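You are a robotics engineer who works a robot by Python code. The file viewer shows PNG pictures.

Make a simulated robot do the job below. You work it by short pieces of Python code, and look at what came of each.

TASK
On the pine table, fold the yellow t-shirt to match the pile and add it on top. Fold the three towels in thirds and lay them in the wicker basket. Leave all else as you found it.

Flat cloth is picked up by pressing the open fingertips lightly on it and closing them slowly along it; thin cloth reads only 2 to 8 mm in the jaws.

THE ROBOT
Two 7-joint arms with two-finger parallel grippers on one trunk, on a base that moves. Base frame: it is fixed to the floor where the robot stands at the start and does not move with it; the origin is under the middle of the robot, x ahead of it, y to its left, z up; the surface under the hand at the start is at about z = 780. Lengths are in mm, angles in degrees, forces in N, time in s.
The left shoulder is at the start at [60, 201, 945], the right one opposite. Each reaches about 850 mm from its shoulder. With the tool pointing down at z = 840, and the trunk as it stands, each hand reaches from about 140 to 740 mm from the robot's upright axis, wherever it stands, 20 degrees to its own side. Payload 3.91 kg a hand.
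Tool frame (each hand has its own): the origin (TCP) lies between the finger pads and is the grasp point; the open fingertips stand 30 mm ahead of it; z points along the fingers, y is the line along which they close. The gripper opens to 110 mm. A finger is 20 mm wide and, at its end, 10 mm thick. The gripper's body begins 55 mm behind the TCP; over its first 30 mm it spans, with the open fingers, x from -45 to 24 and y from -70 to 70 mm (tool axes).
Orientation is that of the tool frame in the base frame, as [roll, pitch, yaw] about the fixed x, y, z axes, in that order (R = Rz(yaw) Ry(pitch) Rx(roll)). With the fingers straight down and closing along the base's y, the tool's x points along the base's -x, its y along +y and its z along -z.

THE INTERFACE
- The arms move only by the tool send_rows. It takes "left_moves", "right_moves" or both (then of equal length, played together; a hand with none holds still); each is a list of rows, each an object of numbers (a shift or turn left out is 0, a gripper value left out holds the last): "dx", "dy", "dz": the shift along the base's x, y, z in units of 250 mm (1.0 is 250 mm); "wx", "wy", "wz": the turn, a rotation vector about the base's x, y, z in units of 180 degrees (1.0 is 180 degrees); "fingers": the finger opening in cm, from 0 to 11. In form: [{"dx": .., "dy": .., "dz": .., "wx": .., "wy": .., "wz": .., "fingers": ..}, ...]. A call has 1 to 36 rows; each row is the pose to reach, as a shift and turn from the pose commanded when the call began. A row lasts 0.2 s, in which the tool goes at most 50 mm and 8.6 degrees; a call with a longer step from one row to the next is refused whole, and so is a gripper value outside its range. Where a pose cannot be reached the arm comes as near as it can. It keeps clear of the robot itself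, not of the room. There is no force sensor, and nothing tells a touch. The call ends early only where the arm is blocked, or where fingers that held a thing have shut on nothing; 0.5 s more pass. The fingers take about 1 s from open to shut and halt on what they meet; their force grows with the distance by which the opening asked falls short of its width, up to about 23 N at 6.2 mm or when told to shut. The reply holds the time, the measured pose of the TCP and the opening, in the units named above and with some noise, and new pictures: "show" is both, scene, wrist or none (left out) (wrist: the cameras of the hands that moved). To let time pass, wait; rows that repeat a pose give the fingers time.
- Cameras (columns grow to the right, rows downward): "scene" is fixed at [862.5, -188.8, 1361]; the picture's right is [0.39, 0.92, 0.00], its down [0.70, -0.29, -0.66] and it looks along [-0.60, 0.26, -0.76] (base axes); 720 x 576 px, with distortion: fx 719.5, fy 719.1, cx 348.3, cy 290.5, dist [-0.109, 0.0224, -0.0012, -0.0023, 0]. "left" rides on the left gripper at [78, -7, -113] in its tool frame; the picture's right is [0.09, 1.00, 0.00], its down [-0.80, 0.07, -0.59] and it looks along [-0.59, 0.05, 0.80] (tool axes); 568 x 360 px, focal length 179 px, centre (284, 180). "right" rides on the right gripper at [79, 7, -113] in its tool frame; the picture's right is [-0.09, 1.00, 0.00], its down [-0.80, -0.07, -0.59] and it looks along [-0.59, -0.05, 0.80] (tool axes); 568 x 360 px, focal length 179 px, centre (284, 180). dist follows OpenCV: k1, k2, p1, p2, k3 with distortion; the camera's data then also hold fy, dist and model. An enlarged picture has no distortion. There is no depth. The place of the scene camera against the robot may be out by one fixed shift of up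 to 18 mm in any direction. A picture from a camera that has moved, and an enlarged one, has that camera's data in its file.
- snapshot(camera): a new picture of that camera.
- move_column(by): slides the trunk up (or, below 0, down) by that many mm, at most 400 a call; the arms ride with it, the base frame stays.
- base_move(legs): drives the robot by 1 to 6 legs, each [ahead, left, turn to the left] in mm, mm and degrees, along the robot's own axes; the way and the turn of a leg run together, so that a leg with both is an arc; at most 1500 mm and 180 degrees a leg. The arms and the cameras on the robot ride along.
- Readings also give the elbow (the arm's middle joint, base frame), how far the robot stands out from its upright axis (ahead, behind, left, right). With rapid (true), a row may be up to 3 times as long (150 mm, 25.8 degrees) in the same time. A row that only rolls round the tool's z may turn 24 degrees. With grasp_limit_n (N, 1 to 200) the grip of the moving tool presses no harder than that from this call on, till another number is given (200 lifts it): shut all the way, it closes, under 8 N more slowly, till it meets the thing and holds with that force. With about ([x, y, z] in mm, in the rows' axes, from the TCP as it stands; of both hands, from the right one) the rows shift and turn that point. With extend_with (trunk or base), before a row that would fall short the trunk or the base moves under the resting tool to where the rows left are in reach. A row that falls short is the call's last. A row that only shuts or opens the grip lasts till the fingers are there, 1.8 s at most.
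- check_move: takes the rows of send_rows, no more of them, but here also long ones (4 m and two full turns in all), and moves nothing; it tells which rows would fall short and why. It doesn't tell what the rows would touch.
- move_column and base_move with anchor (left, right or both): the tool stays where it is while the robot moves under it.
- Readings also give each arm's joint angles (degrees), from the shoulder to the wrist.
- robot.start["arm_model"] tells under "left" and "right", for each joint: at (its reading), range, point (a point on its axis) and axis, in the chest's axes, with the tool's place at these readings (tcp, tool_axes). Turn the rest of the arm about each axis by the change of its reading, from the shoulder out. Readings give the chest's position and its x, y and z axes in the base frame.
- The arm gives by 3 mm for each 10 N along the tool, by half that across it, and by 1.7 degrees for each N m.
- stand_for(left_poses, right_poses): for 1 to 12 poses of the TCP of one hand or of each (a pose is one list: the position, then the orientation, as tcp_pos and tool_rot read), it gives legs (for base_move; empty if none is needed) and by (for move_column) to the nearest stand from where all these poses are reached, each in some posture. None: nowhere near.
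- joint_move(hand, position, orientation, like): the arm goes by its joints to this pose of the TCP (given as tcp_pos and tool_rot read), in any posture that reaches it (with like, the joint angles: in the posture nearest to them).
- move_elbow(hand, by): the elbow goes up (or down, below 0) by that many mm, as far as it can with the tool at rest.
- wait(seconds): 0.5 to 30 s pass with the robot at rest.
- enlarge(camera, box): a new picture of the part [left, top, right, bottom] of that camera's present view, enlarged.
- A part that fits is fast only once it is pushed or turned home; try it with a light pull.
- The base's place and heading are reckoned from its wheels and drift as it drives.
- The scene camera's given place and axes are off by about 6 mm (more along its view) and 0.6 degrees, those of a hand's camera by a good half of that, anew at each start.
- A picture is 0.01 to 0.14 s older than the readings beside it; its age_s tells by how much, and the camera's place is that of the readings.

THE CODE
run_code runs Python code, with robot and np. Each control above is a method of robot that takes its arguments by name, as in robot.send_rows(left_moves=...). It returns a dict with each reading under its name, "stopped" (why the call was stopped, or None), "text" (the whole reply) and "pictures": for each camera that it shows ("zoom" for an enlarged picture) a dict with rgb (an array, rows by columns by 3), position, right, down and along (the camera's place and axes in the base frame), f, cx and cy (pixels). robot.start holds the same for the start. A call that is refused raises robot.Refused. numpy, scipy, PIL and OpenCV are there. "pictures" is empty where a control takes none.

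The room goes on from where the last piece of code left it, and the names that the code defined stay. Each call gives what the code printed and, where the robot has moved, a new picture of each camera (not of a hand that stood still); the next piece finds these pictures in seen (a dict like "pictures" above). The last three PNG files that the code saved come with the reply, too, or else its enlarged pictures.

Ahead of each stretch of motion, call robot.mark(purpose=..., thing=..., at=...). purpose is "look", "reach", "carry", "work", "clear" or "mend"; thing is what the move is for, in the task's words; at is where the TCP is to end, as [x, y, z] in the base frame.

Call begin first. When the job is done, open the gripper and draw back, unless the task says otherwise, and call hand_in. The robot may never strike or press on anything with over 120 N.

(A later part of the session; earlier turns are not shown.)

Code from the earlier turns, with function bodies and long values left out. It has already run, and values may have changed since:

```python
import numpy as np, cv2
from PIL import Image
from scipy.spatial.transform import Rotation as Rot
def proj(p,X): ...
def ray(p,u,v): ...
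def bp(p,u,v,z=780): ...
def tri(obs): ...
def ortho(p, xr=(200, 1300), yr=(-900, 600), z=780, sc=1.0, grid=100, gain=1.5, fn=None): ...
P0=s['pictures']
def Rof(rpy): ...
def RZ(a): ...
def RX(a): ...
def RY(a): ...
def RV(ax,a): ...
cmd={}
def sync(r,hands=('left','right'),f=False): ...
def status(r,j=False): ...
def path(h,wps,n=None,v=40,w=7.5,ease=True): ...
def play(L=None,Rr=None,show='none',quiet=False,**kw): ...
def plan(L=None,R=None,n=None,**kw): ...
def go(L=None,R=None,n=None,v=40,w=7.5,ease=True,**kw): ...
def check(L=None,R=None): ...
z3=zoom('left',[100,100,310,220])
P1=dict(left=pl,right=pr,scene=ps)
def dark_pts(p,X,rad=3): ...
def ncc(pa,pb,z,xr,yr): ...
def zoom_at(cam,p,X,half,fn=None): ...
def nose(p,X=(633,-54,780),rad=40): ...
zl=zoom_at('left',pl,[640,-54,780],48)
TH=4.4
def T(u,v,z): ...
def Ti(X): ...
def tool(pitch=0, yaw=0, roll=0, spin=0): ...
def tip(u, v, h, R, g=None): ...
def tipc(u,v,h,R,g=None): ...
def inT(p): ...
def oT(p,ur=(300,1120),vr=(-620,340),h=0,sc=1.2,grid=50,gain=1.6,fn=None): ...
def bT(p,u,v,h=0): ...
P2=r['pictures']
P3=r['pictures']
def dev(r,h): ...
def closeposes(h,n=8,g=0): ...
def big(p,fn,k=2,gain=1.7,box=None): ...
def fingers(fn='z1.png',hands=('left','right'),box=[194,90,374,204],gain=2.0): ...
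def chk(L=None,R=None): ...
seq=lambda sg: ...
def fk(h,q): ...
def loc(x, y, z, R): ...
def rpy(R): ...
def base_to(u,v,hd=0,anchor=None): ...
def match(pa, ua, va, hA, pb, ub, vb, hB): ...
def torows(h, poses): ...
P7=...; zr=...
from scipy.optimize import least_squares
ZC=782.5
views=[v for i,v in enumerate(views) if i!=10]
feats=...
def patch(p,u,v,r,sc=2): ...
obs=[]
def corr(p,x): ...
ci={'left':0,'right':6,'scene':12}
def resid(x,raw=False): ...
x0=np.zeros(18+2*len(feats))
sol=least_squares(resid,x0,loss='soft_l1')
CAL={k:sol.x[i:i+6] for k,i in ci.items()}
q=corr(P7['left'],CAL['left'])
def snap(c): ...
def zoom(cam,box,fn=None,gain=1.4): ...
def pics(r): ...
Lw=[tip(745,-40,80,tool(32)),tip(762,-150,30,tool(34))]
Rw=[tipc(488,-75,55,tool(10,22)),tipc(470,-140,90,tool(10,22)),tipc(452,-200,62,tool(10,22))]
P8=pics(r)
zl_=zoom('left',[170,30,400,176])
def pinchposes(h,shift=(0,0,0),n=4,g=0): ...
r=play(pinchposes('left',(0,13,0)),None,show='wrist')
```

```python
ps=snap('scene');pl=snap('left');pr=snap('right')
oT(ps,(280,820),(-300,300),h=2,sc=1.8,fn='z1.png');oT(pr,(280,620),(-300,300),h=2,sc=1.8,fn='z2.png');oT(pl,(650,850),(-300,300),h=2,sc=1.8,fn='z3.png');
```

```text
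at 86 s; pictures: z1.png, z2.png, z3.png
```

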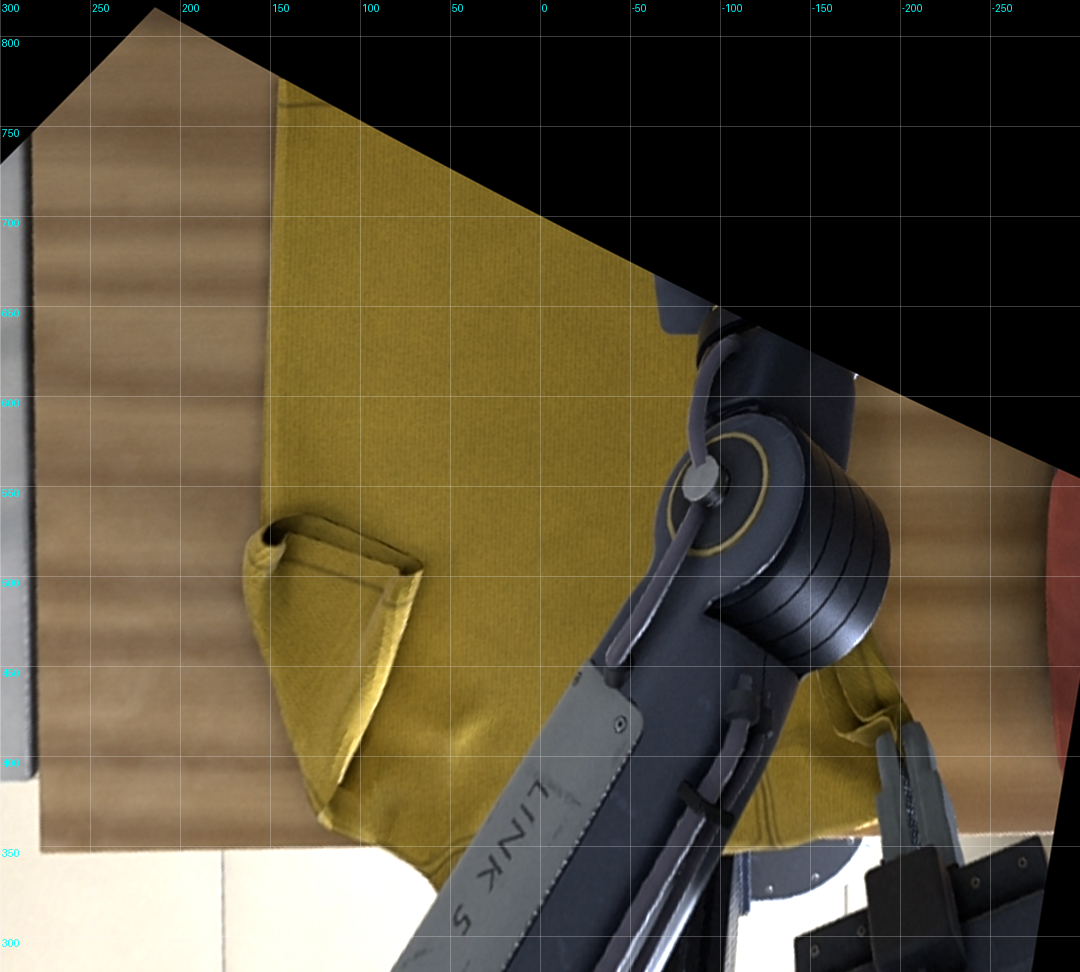

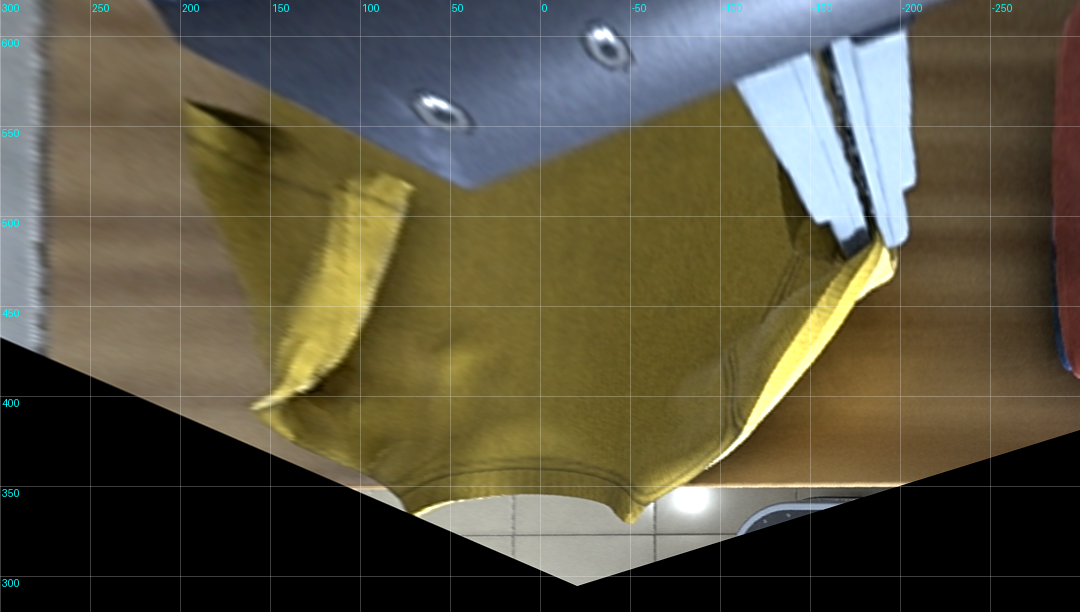

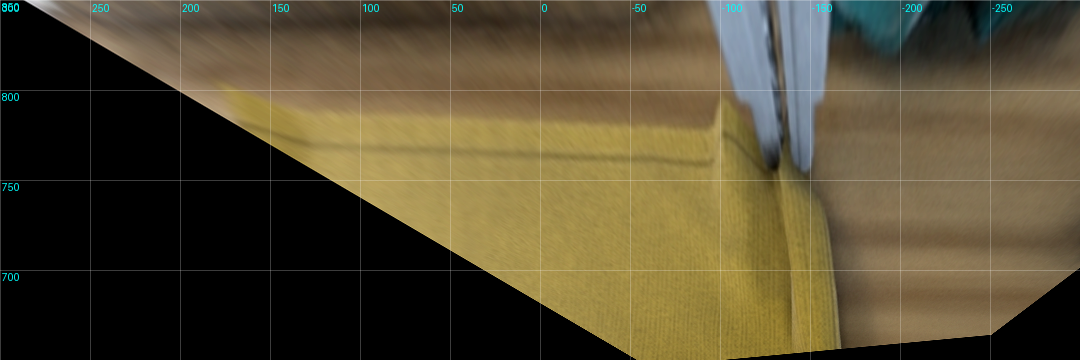

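```python
def steps(h,wps,ns):
    # waypoints with a given number of rows for each leg (so two hands keep time)
    out=[];a=list(cmd[h])
    for wp,n in zip(wps,ns):
        p,R,g=(list(wp)+[None,None])[:3];b=[a[0] if p is None else np.array(p,float),a[1] if R is None else R,a[2] if g is None else g]
        for i in range(1,n+1):
            f=i/n;out.append([a[0]+(b[0]-a[0])*f,Rot.from_rotvec((b[1]*a[1].inv()).as_rotvec()*f)*a[1],a[2]+(b[2]-a[2])*f])
        a=b
    return out
def needs(h,wps,v,w):
    a=list(cmd[h]);o=[]
    for wp in wps:
        p,R=(list(wp)+[None])[:2];b=[a[0] if p is None else np.array(p,float),a[1] if R is None else R]
        o.append(max(1,int(np.ceil(max(np.linalg.norm(b[0]-a[0])/v,np.degrees((b[1]*a[1].inv()).magnitude())/w)))));a=b
    return o
def go2(L=None,R=None,v=25,w=7,test=True,**kw):
    ns=np.max([needs(h,W,v,w) for h,W in(('left',L),('right',R)) if W is not None],0)
    a=steps('left',L,ns) if L is not None else None;b=steps('right',R,ns) if R is not None else None
    if test:
        k=int(np.ceil(sum(ns)/36));sub=lambda Q:None if Q is None else Q[::-1][::k][::-1]
        A={}
        if a is not None:A['left_moves']=torows('left',sub(a))
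        if b is not None:A['right_moves']=torows('right',sub(b))
        t=robot.check_move(**A)['text']
        if 'every row' not in t: print('NOT MOVED:',t);return None
    return play(a,b,**kw)
robot.mark(purpose='work',thing='yellow t-shirt (fold right side in)',at=list(tipc(430,58,12,tool(25,58))[0]))
Lw=[tipc(764,-136,24,tool(33,0,-4)),tipc(764,-115,40,tool(31,0,-14)),tipc(764,-92,40,tool(29,0,-24)),tipc(764,-74,28,tool(27,0,-31)),tipc(764,-64,14,tool(26,0,-35))]
Rw=[tipc(442,-160,112,tool(12,27)),tipc(434,-90,138,tool(15,36)),tipc(430,-15,112,tool(20,46)),tipc(430,36,58,tool(23,54)),tipc(430,58,14,tool(25,58))]
r=go2(Lw,Rw,v=25,show='both');status(r,True);P9=pics(r)
oT(P9['scene'],(280,820),(-300,300),h=4,sc=1.8,fn='z2.png');
```

```text
t 90.1 stopped None
left [751.6, -92.3, 816.2] [-142.3, 21.2, -160.0] gap 3.2 | cmd [752.4 -92.8 816.1] 0.0 
right [418.4, -21.0, 821.5] [179.9, 24.9, -117.6] gap 2.5 | cmd [418.4 -22.4 821.2] 0.0 
t 90.1 stopped None
left [751.6, -92.3, 816.2] [-142.3, 21.2, -160.0] gap 3.2 | cmd [752.4 -92.8 816.1] 0.0 ('J', [1.8, 82.2, 25.4, 58.9, -39.7, 16.1, 35.5], 'E', [443.0, 166.0, 1136.0])
right [418.4, -21.0, 821.5] [179.9, 24.9, -117.6] gap 2.5 | cmd [418.4 -22.4 821.2] 0.0 ('J', [-58.4, 68.0, -33.2, 122.4, -53.1, -28.1, 38.7], 'E', [289.0, -67.0, 1306.0])
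at 90 s; pictures: scene, right, left, z2.png
```

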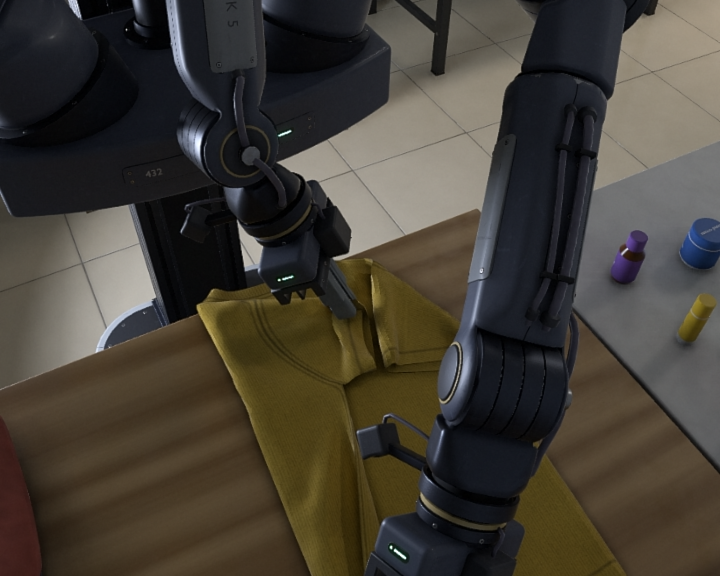

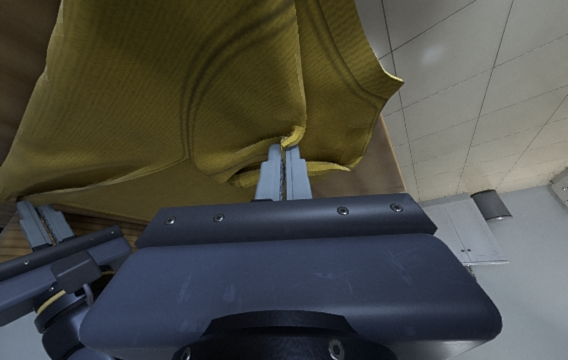

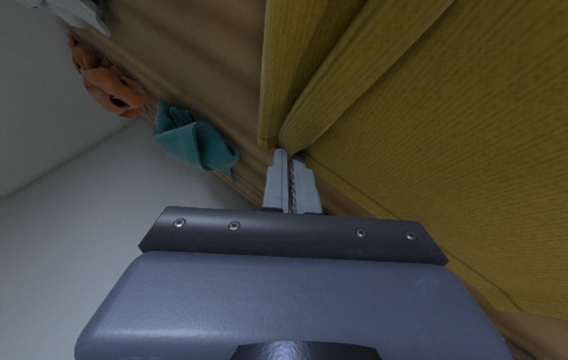

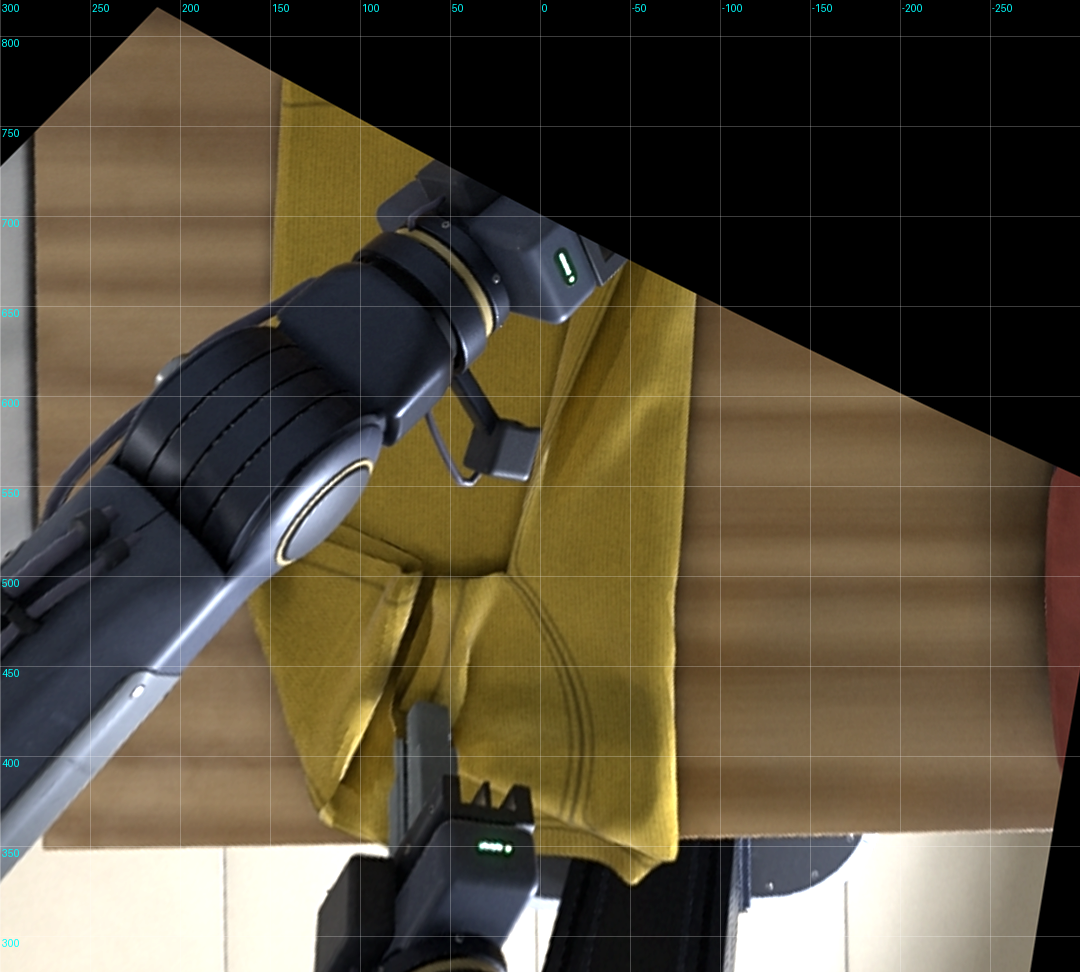

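```python
robot.mark(purpose='clear',thing='yellow t-shirt',at=list(tipc(432,50,60,tool(15,45))[0]))
a=steps('left',[tipc(764,-60,13,tool(26,0,-35),22),tipc(764,-52,13,tool(26,0,-35),22),tipc(764,-36,16,tool(26,0,-35),22)],[1,2,2])
b=steps('right',[tipc(430,58,13,tool(25,58),22),tipc(430,58,14,tool(25,58),22),tipc(430,58,26,tool(23,56),22)],[1,2,2])
r=play(a,b,quiet=True)
robot.mark(purpose='reach',thing='yellow t-shirt (left sleeve)',at=list(tip(490,82,5,tool(5,-22))[0]))
Lw=[tipc(760,-10,60,tool(25,0,-25)),tipc(660,130,110,tool(15,-8,-10),44),tip(490,85,60,tool(3,-22),44)]
Rw=[tipc(434,40,70,tool(12,45)),tipc(510,-80,100,tool(5,20),34),tip(735,-40,90,tool(25),34)]
r=go2(Lw,Rw,v=40,w=8,show='both');status(r,True);P10=pics(r)
oT(P10['scene'],(280,820),(-300,300),h=4,sc=1.8,fn='z2.png');oT(P10['right'],(650,850),(-300,300),h=4,sc=1.8,fn='z3.png',gain=2)
zr=zoom('left',[170,20,400,166]);oT(zr,(400,600),(-50,200),h=8,sc=4,fn='z1.png',gain=2);
```

```text
t 95.5 stopped None
left [480.1, 21.3, 870.9] [180.0, 3.2, 162.6] gap 44.0 | cmd [480.5  20.8 870.4] 44.0 
right [723.1, -86.1, 900.3] [180.0, 24.9, -175.7] gap 33.5 | cmd [723.3 -86.5 900.6] 34.0 
t 95.5 stopped None
left [480.1, 21.3, 870.9] [180.0, 3.2, 162.6] gap 44.0 | cmd [480.5  20.8 870.4] 44.0 ('J', [-6.6, 47.5, 12.5, 111.3, -52.9, 36.3, 40.5], 'E', [354.0, 185.0, 1320.0])
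right [723.1, -86.1, 900.3] [180.0, 24.9, -175.7] gap 33.5 | cmd [723.3 -86.5 900.6] 34.0 ('J', [-14.5, 62.8, 2.5, 70.8, -49.4, 35.8, 49.0], 'E', [429.0, -247.0, 1266.0])
at 96 s; pictures: scene, right, left, z2.png, z3.png, z1.png
```

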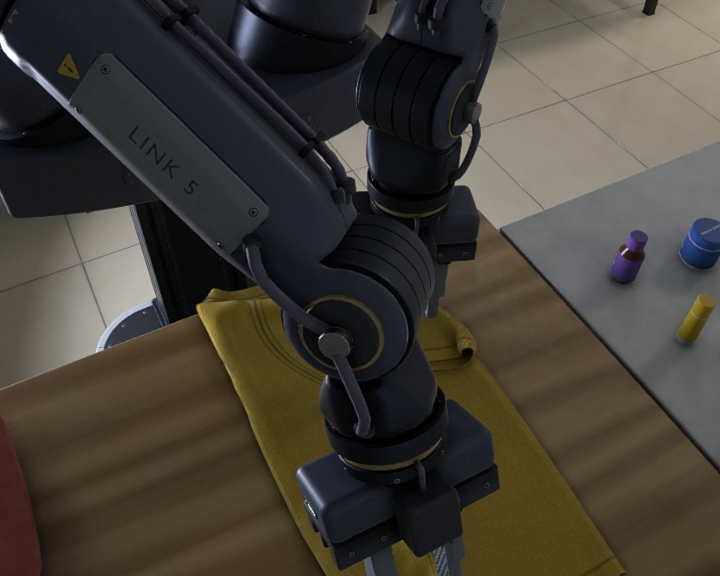

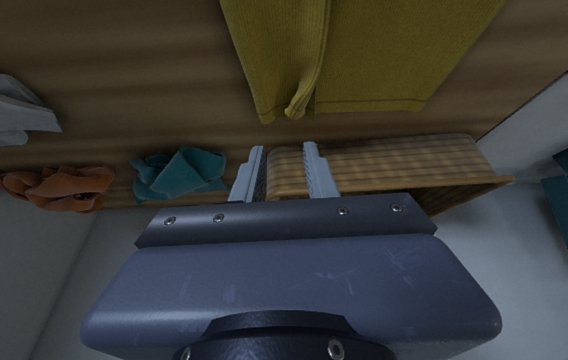

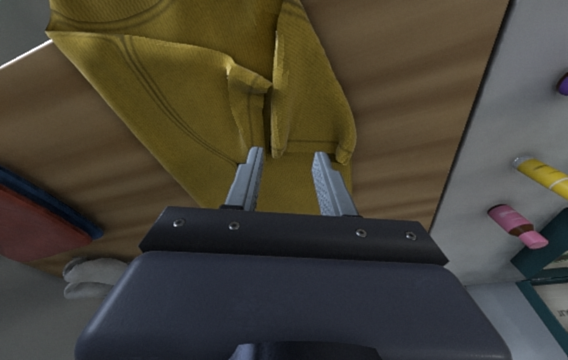

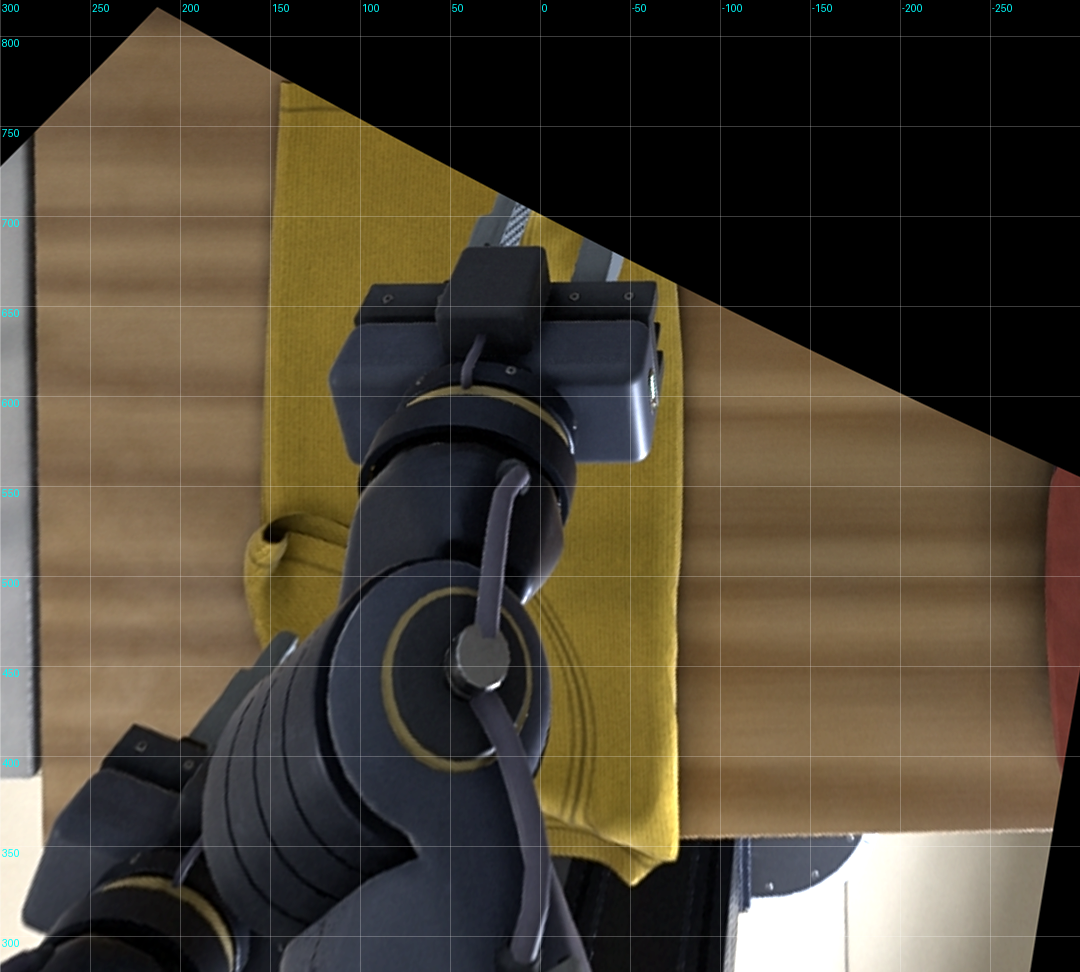

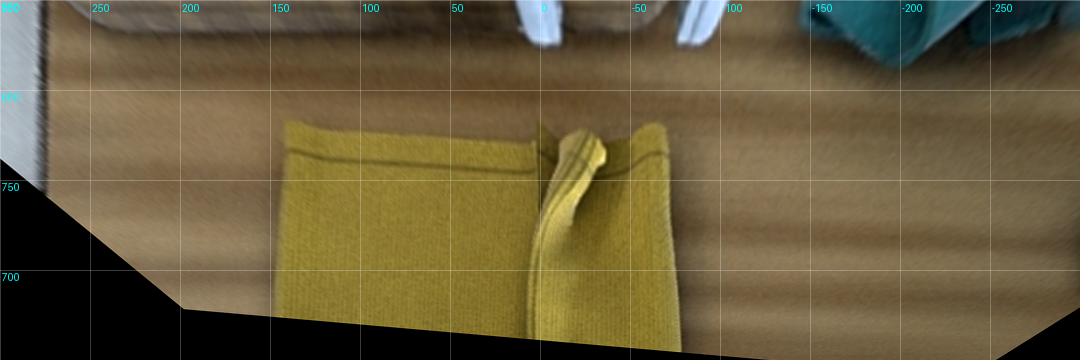

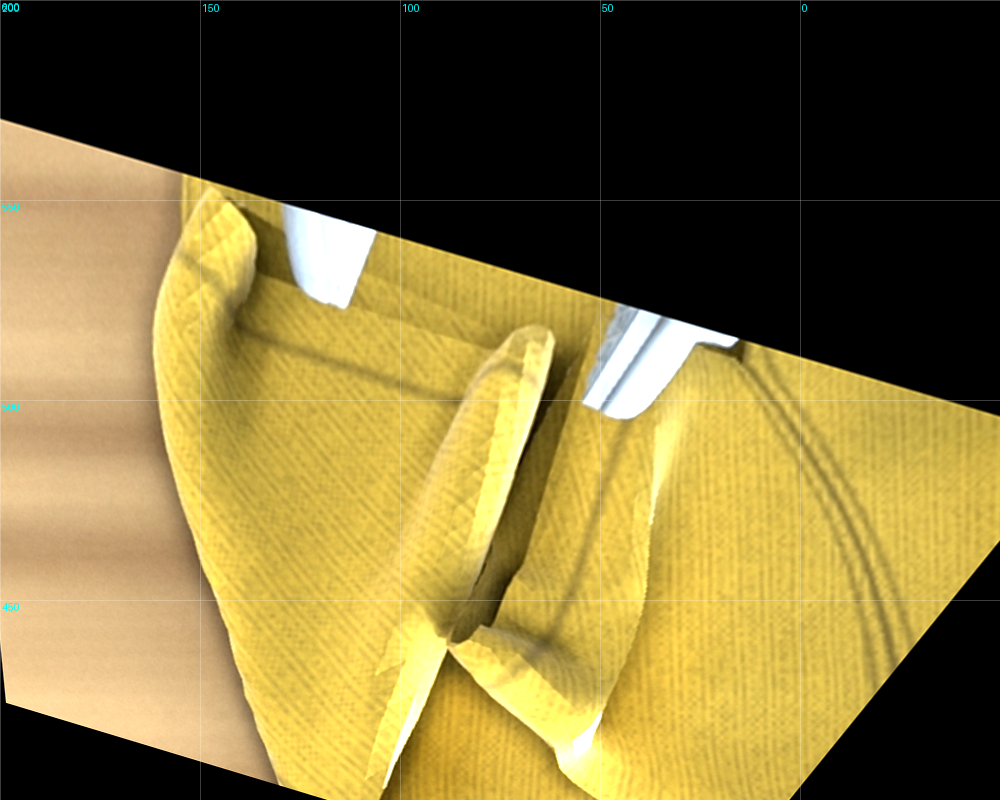

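```python
ps9=P9['scene']
oT(ps9,(400,600),(-50,200),h=8,sc=4,fn='z1.png',gain=2)
oT(P9['right'],(400,600),(-50,200),h=8,sc=4,fn='z2.png',gain=2)
zz=zoom('left',[235,110,325,167],'z3.png',2.0)
print(match(zr,518,66,8,ps9,502,68,4))
```

```text
(array([511.1,  65.6,  17.1]), [2.9, 2.9])
at 96 s; pictures: z1.png, z2.png, z3.png
```

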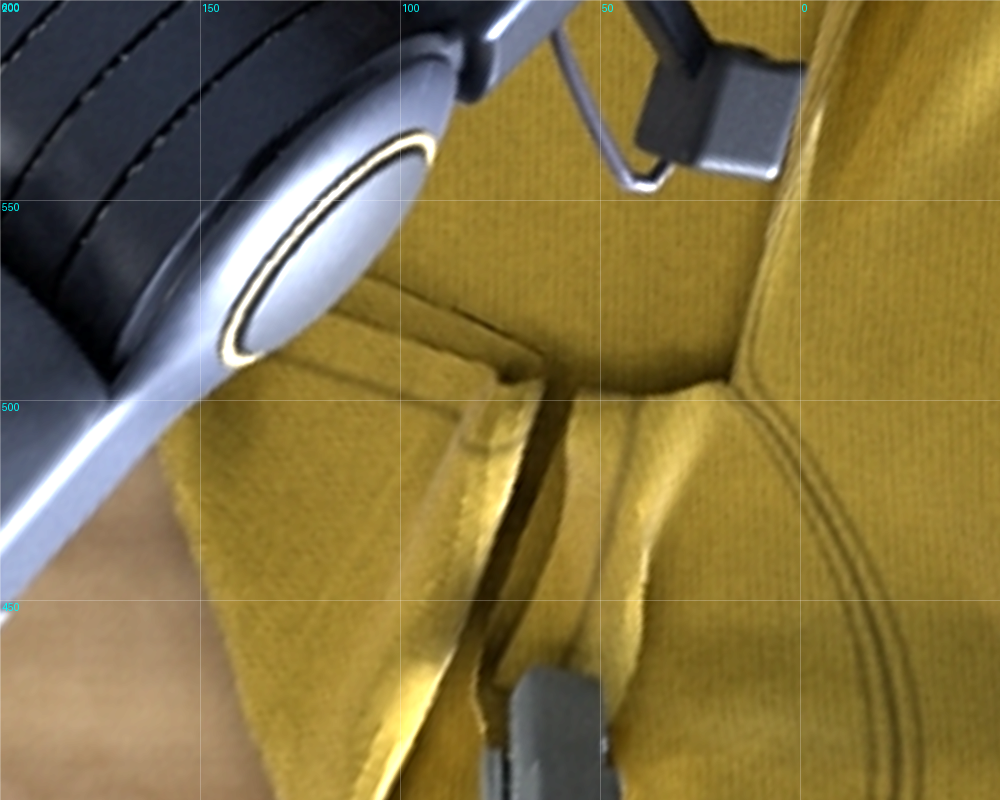

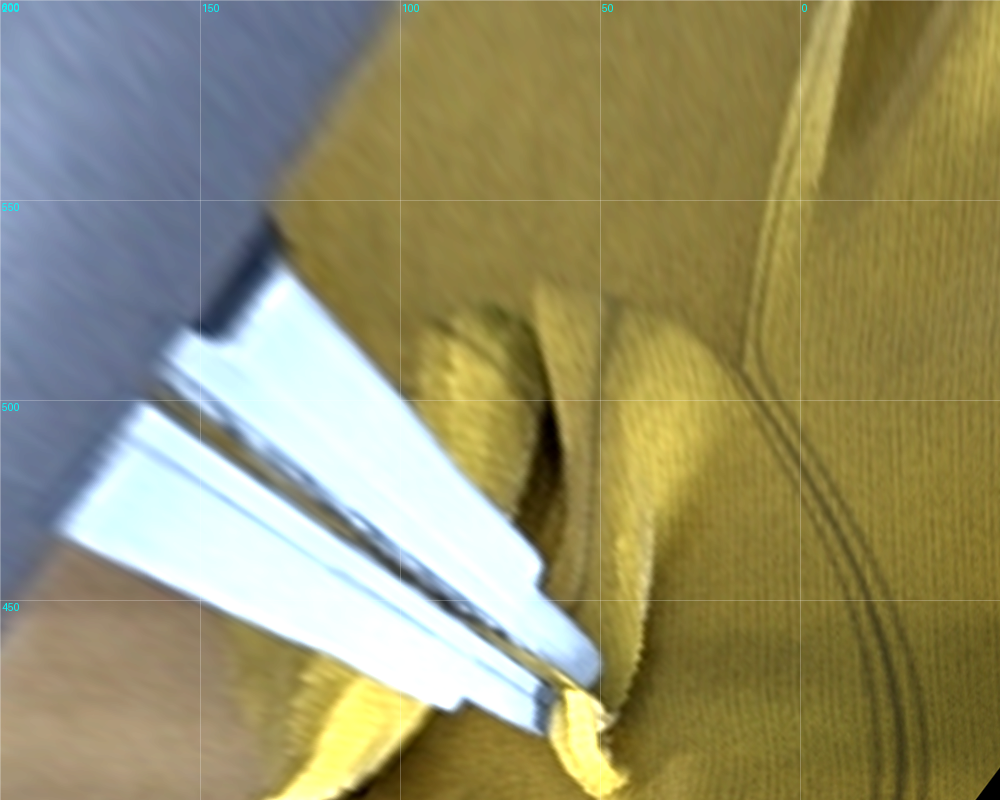

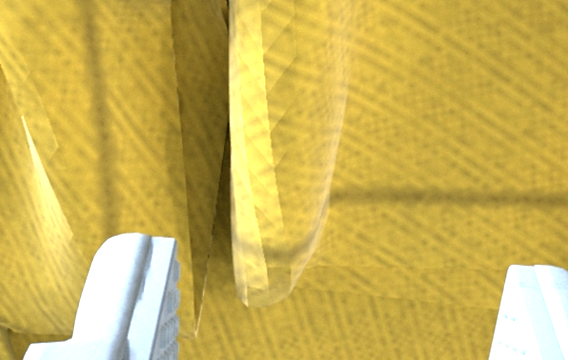

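```python
def pinchposes(h,shift=0,n=4,g=0):
    # shift: mm along the tool's closing axis (+y of the tool), made while the fingers close
    p,R,g0=cmd[h];d=R.as_matrix()[:,1]*shift;out=[]
    for i in range(n):
        f=(i+1)/n; out.append([p+d*f,R,g0+(g-g0)*f])
    return out+[out[-1]]
r=go2([tip(503,77,40,tool(3,-20),28),tip(504,77,6.5,tool(3,-20),28)],None,v=14,show='wrist');print(dev(r,'left'))
fingers('z1.png',hands=('left',))
```

```text
t 97.0 stopped None
left [494.7, 13.7, 817.0] [-179.9, 3.0, 164.2] gap 28.0 | cmd [495.1  13.9 816.9] 28.0 
right [723.1, -86.5, 900.3] [-180.0, 25.0, -175.6] gap 33.5 | cmd [723.3 -86.5 900.6] 34.0 
[-0.4 -0.2  0.1]
at 97 s; pictures: scene, left, z1.png
```

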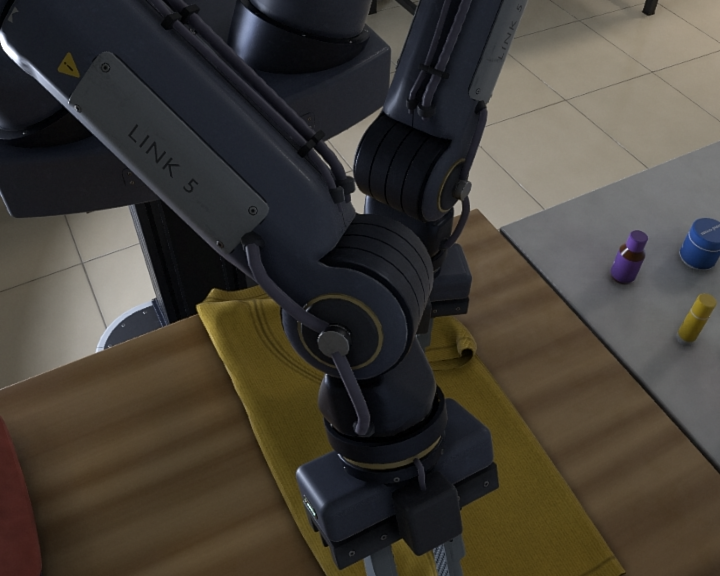

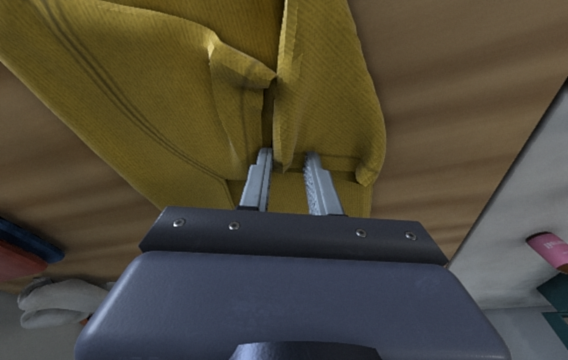

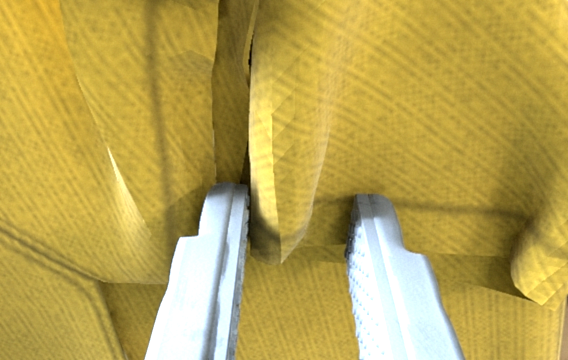

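```python
r=play(pinchposes('left',-10,3),None,quiet=True);print(r['left_finger_gap'])
robot.mark(purpose='work',thing='yellow t-shirt (fold left side in)',at=list(tipc(440,-40,16,tool(15,-55))[0]))
Lw=[tipc(496,88,52,tool(3,-20)),tipc(474,145,88,tool(3,-20)),tipc(452,196,62,tool(3,-20))]
Rw=[tip(737,-25,90,tool(27)),tip(748,50,75,tool(31),28),tip(762,136,28,tool(33),28)]
r=go2(Lw,Rw,v=25,show='both');P11=pics(r);status(r,True)
zl_=zoom('right',[170,30,400,176]);oT(zl_,(680,840),(20,220),h=2,sc=5,fn='z1.png',gain=2,grid=20)
oT(P11['scene'],(280,820),(-300,300),h=3,sc=1.8,fn='z2.png');
```

```text
2.5
t 101.7 stopped None
left [434.1, 128.9, 872.5] [-180.0, 2.9, 164.2] gap 2.5 | cmd [434.1 128.5 872. ] 0.0 
right [732.7, 91.1, 837.6] [180.0, 32.8, -175.7] gap 27.5 | cmd [733.   90.8 837.5] 28.0 
t 101.7 stopped None
left [434.1, 128.9, 872.5] [-180.0, 2.9, 164.2] gap 2.5 | cmd [434.1 128.5 872. ] 0.0 ('J', [7.3, 36.5, 9.1, 122.9, -56.3, 30.0, 31.1], 'E', [301.0, 247.0, 1342.0])
right [732.7, 91.1, 837.6] [180.0, 32.8, -175.7] gap 27.5 | cmd [733.   90.8 837.5] 28.0 ('J', [-30.0, 88.9, -2.1, 40.6, -49.8, 39.9, 60.7], 'E', [421.0, -108.0, 1159.0])
at 102 s; pictures: scene, right, left, z1.png, z2.png
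```

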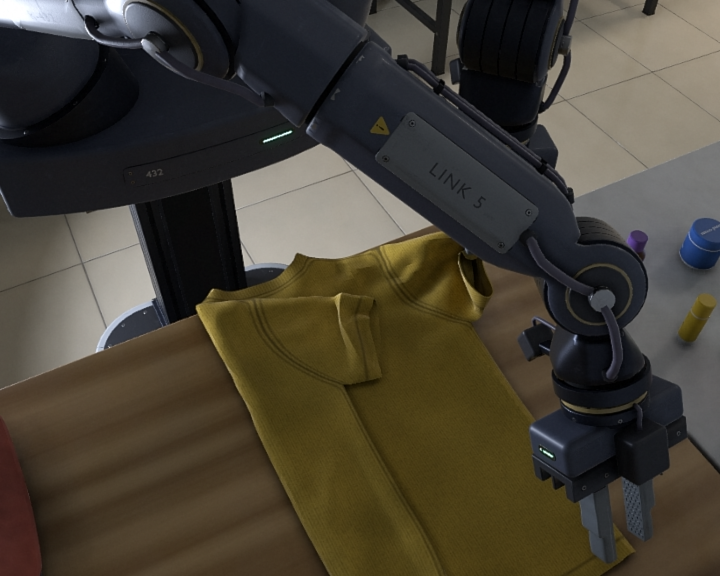

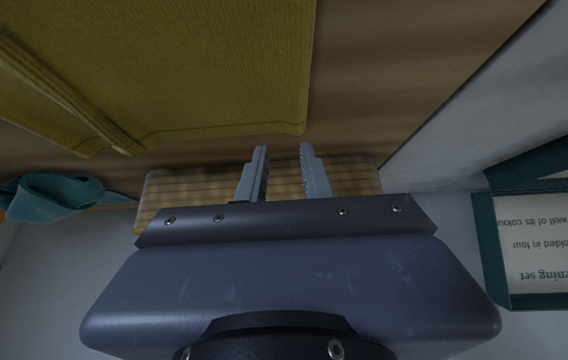

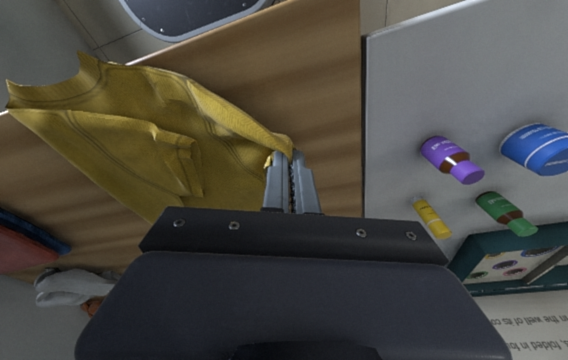

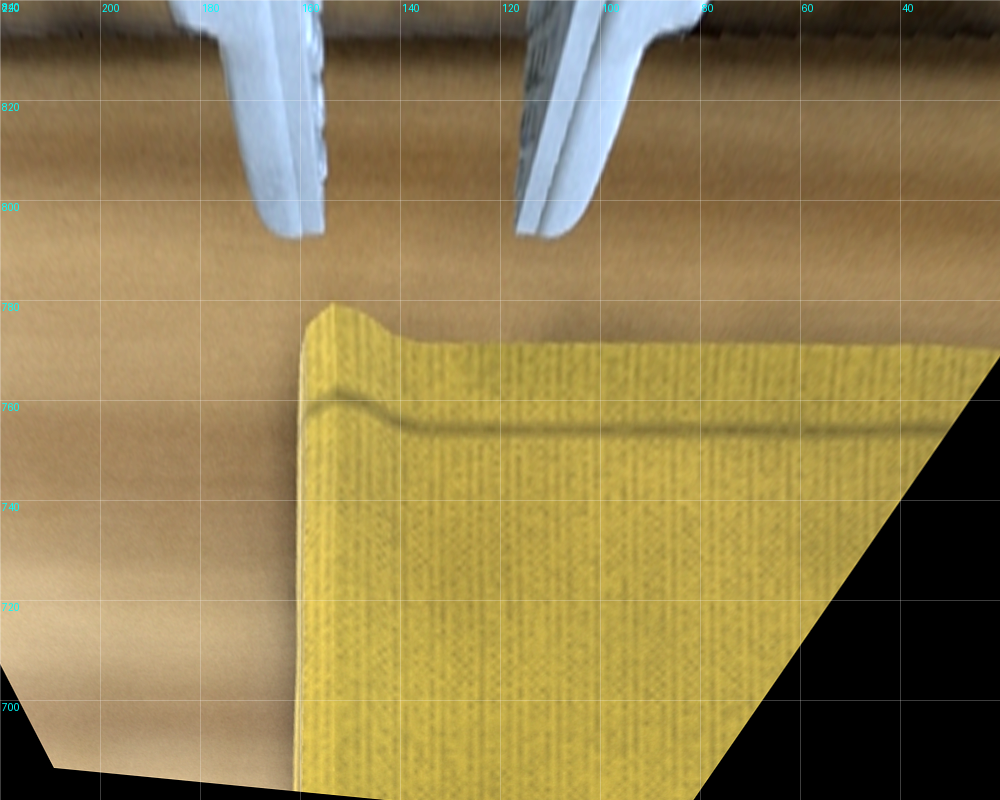

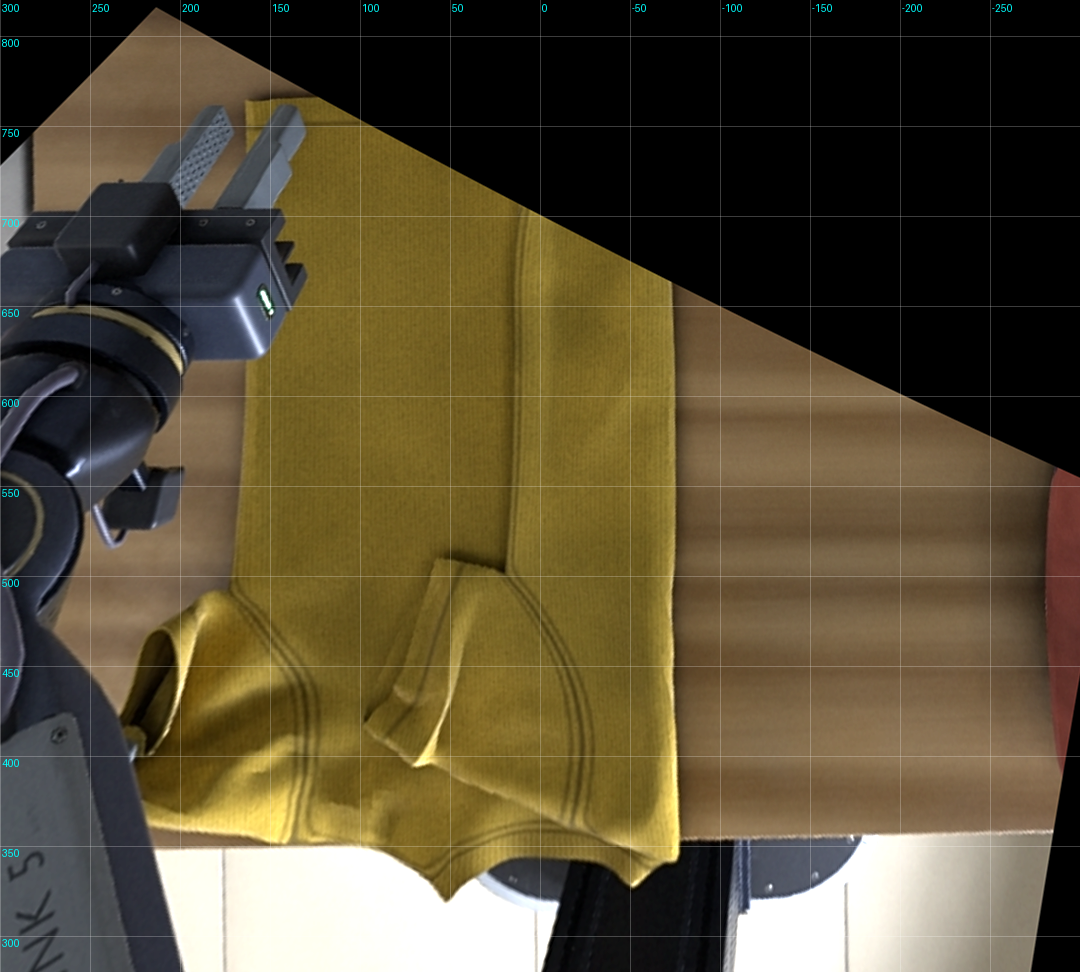

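```python
robot.mark(purpose='reach',thing='yellow t-shirt (left hem corner)',at=list(tip(761,150,1.5,tool(33))[0]))
r=go(None,[tip(761,150,1.5,tool(33))],n=4,quiet=True);print(dev(r,'right'))
r=play(None,pinchposes('right',-10,3),quiet=True);print(dev(r,'right'),r['right_finger_gap'])
if r['right_finger_gap']>1.5:
    robot.mark(purpose='work',thing='yellow t-shirt (fold left side in)',at=list(tipc(428,-14,20,tool(12,-55))[0]))
    Rw=[tipc(761,137,24,tool(32,0,4)),tipc(761,120,38,tool(31,0,14)),tipc(761,102,40,tool(29,0,24)),tipc(761,86,30,tool(27,0,31)),tipc(761,76,19,tool(26,0,35))]
    Lw=[tipc(440,160,95,tool(5,-26)),tipc(432,100,112,tool(7,-35)),tipc(428,42,92,tool(9,-45)),tipc(428,4,52,tool(11,-52)),tipc(428,-14,20,tool(12,-55))]
    r=go2(Lw,Rw,v=25,show='both');status(r,True);P12=pics(r)
    oT(P12['scene'],(280,820),(-300,300),h=6,sc=1.8,fn='z2.png');oT(P12['left'],(280,820),(-300,300),h=6,sc=1.8,fn='z1.png');oT(P12['right'],(600,820),(-300,300),h=6,sc=1.8,fn='z3.png');
```

```text
[-0.5  0.3  0.6]
[-0.2  0.6  0.7] 3.0
t 107.8 stopped None
left [423.8, -78.8, 829.6] [-179.8, 12.0, 129.4] gap 2.5 | cmd [423.9 -78.3 829.3] 0.0 
right [740.5, 15.2, 821.8] [142.2, 21.2, 168.9] gap 2.8 | cmd [741.   15.7 821.1] 0.0 
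t 107.8 stopped None
left [423.8, -78.8, 829.6] [-179.8, 12.0, 129.4] gap 2.5 | cmd [423.9 -78.3 829.3] 0.0 ('J', [-21.9, 56.5, 7.8, 118.6, -80.4, 18.8, 49.6], 'E', [374.0, 101.0, 1306.0])
right [740.5, 15.2, 821.8] [142.2, 21.2, 168.9] gap 2.8 | cmd [741.   15.7 821.1] 0.0 ('J', [2.9, 81.6, 27.9, 60.2, -45.0, 16.9, 38.9], 'E', [476.0, -294.0, 1136.0])
at 108 s; pictures: scene, right, left, z2.png, z1.png, z3.png
```

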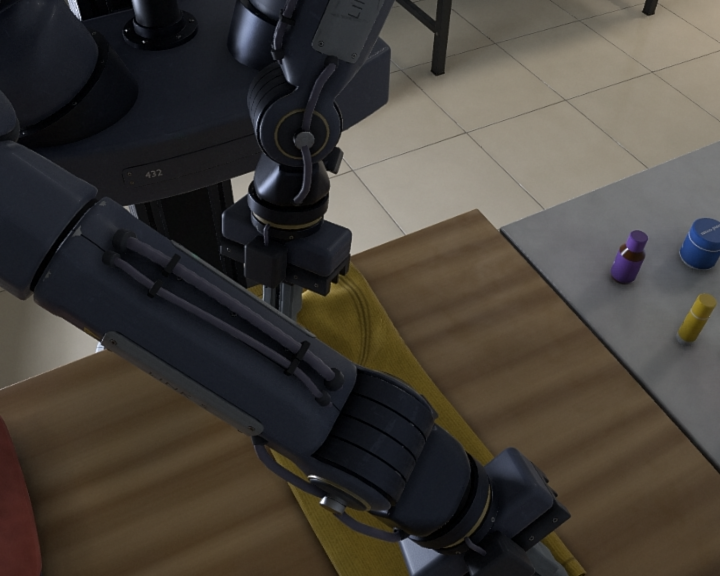

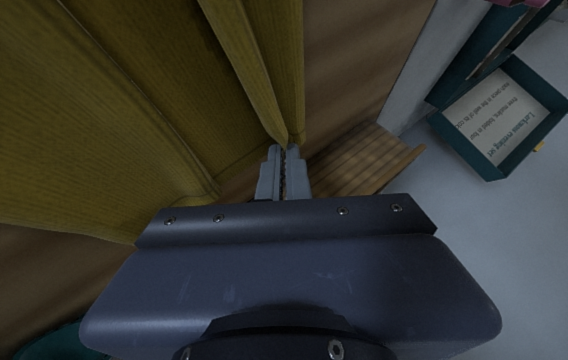

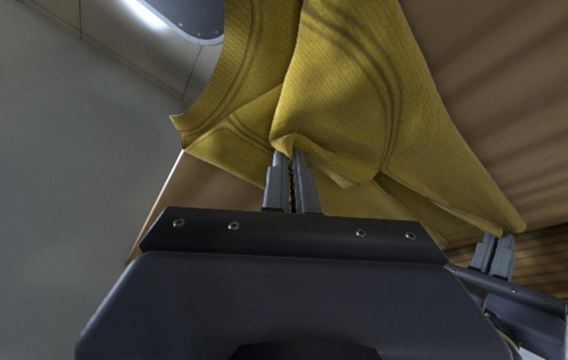

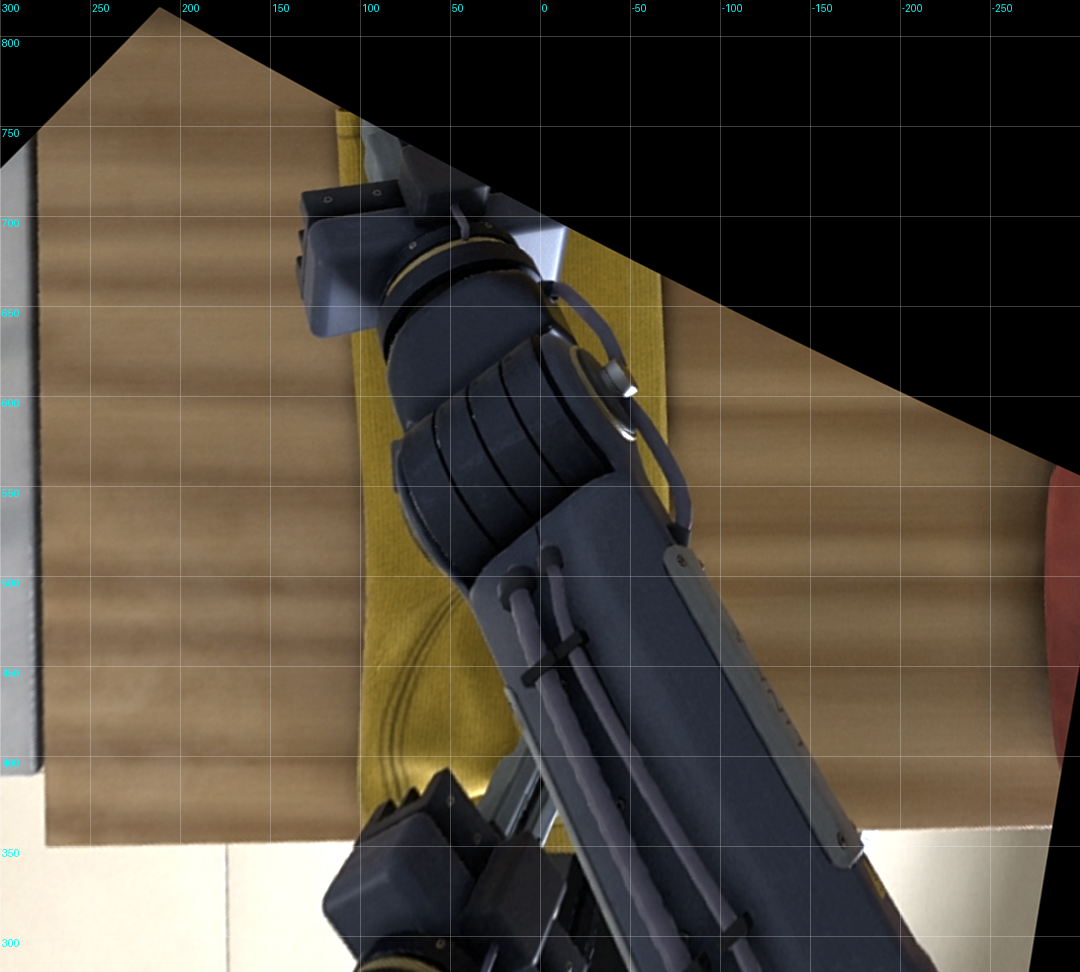

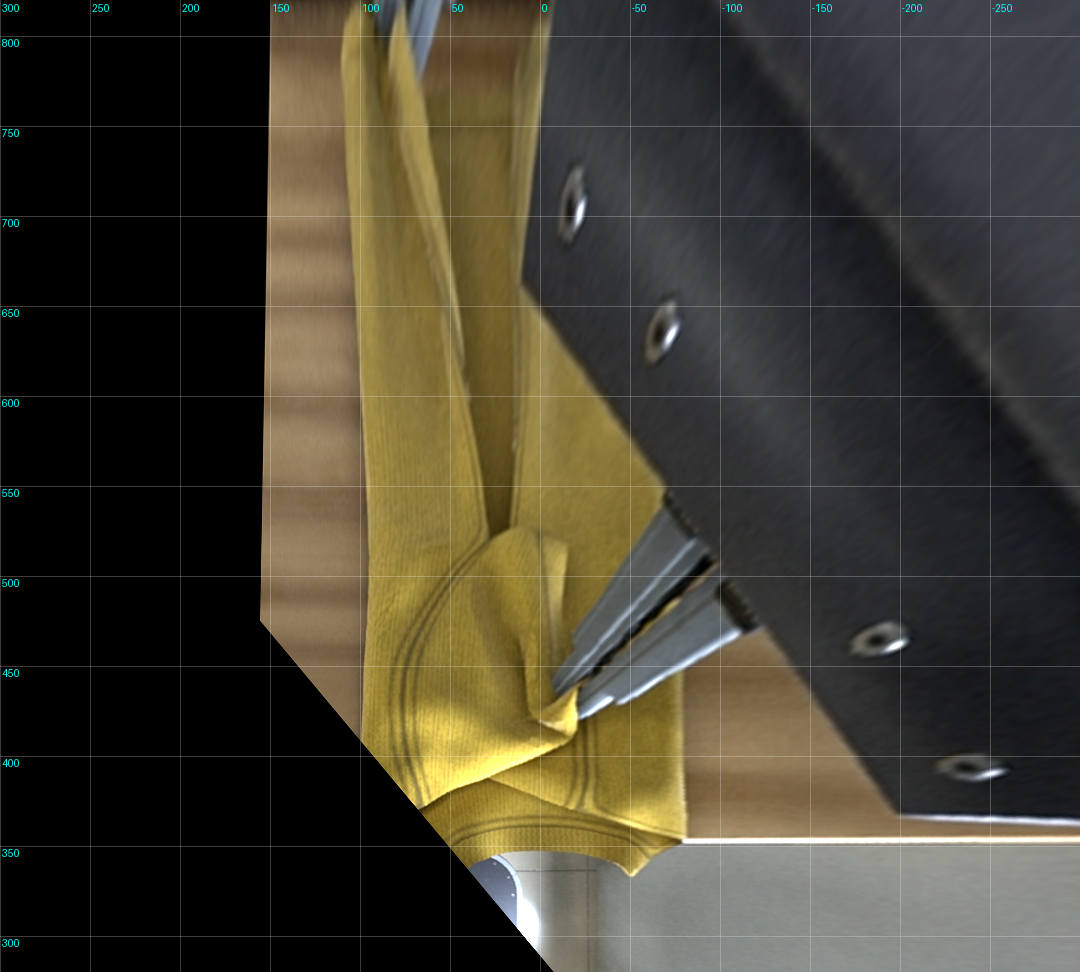

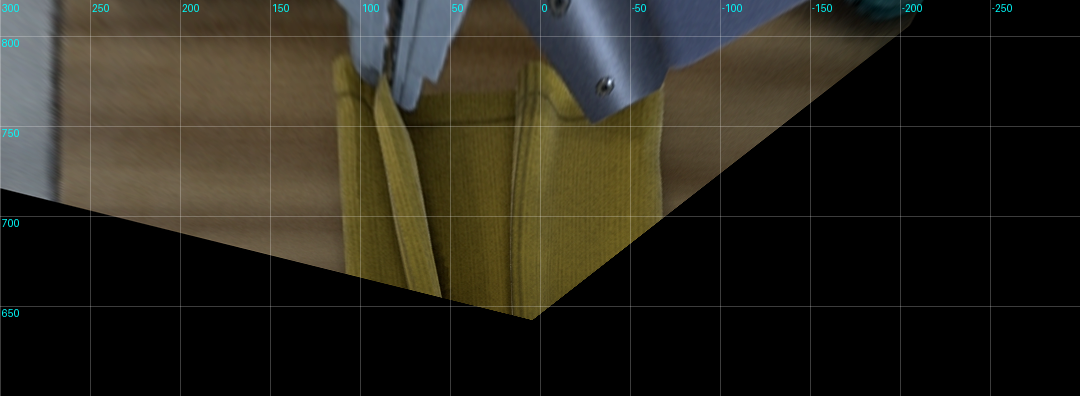

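```python
robot.mark(purpose='clear',thing='yellow t-shirt',at=list(tipc(428,-14,70,tool(8,-45))[0]))
a=steps('left',[tipc(428,-15,19,tool(12,-55)),tipc(428,-16,18,tool(12,-55),22),tipc(428,-16,19,tool(12,-55),22),tipc(428,-16,34,tool(11,-53),22)],[1,1,2,2])
b=steps('right',[tipc(761,68,18,tool(26,0,35)),tipc(761,66,19,tool(26,0,35),20),tipc(761,65,20,tool(26,0,35),20),tipc(759,56,36,tool(26,0,33),20)],[1,1,2,2])
r=play(a,b,quiet=True)
robot.mark(purpose='reach',thing='yellow t-shirt (hem)',at=list(tip(758,97,3,tool(26,0,-11))[0]))
Lw=[tipc(440,0,75,tool(8,-42)),tipc(560,125,100,tool(14,-12,-5),34),tip(745,105,50,tool(26,0,-11),34)]
Rw=[tipc(752,20,75,tool(26,0,27)),tipc(740,-55,80,tool(26,0,15),34),tip(745,-62,50,tool(26,0,11),34)]
r=go2(Lw,Rw,v=40,w=8,show='both');status(r,True);P13=pics(r)
oT(P13['scene'],(280,820),(-300,300),h=6,sc=1.8,fn='z2.png');oT(P13['left'],(660,820),(-130,170),h=6,sc=3.5,grid=20,fn='z1.png',gain=2.2);oT(P13['right'],(660,820),(-130,170),h=6,sc=3.5,grid=20,fn='z3.png',gain=2.2);
```

```text
t 112.4 stopped None
left [720.8, 64.2, 859.6] [-167.6, 25.4, -170.3] gap 33.5 | cmd [721.2  64.  859.9] 34.0 
right [735.0, -112.9, 860.3] [167.5, 25.6, 179.1] gap 33.8 | cmd [ 734.8 -112.8  859.9] 34.0 
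t 112.4 stopped None
left [720.8, 64.2, 859.6] [-167.6, 25.4, -170.3] gap 33.5 | cmd [721.2  64.  859.9] 34.0 ('J', [2.8, 63.1, 12.4, 74.4, -52.0, 24.6, 42.9], 'E', [406.0, 203.9, 1234.0])
right [735.0, -112.9, 860.3] [167.5, 25.6, 179.1] gap 33.8 | cmd [ 734.8 -112.8  859.9] 34.0 ('J', [-0.9, 64.8, 11.6, 72.9, -52.5, 25.1, 46.0], 'E', [449.0, -308.0, 1232.0])
at 112 s; pictures: scene, right, left, z2.png, z1.png, z3.png
```

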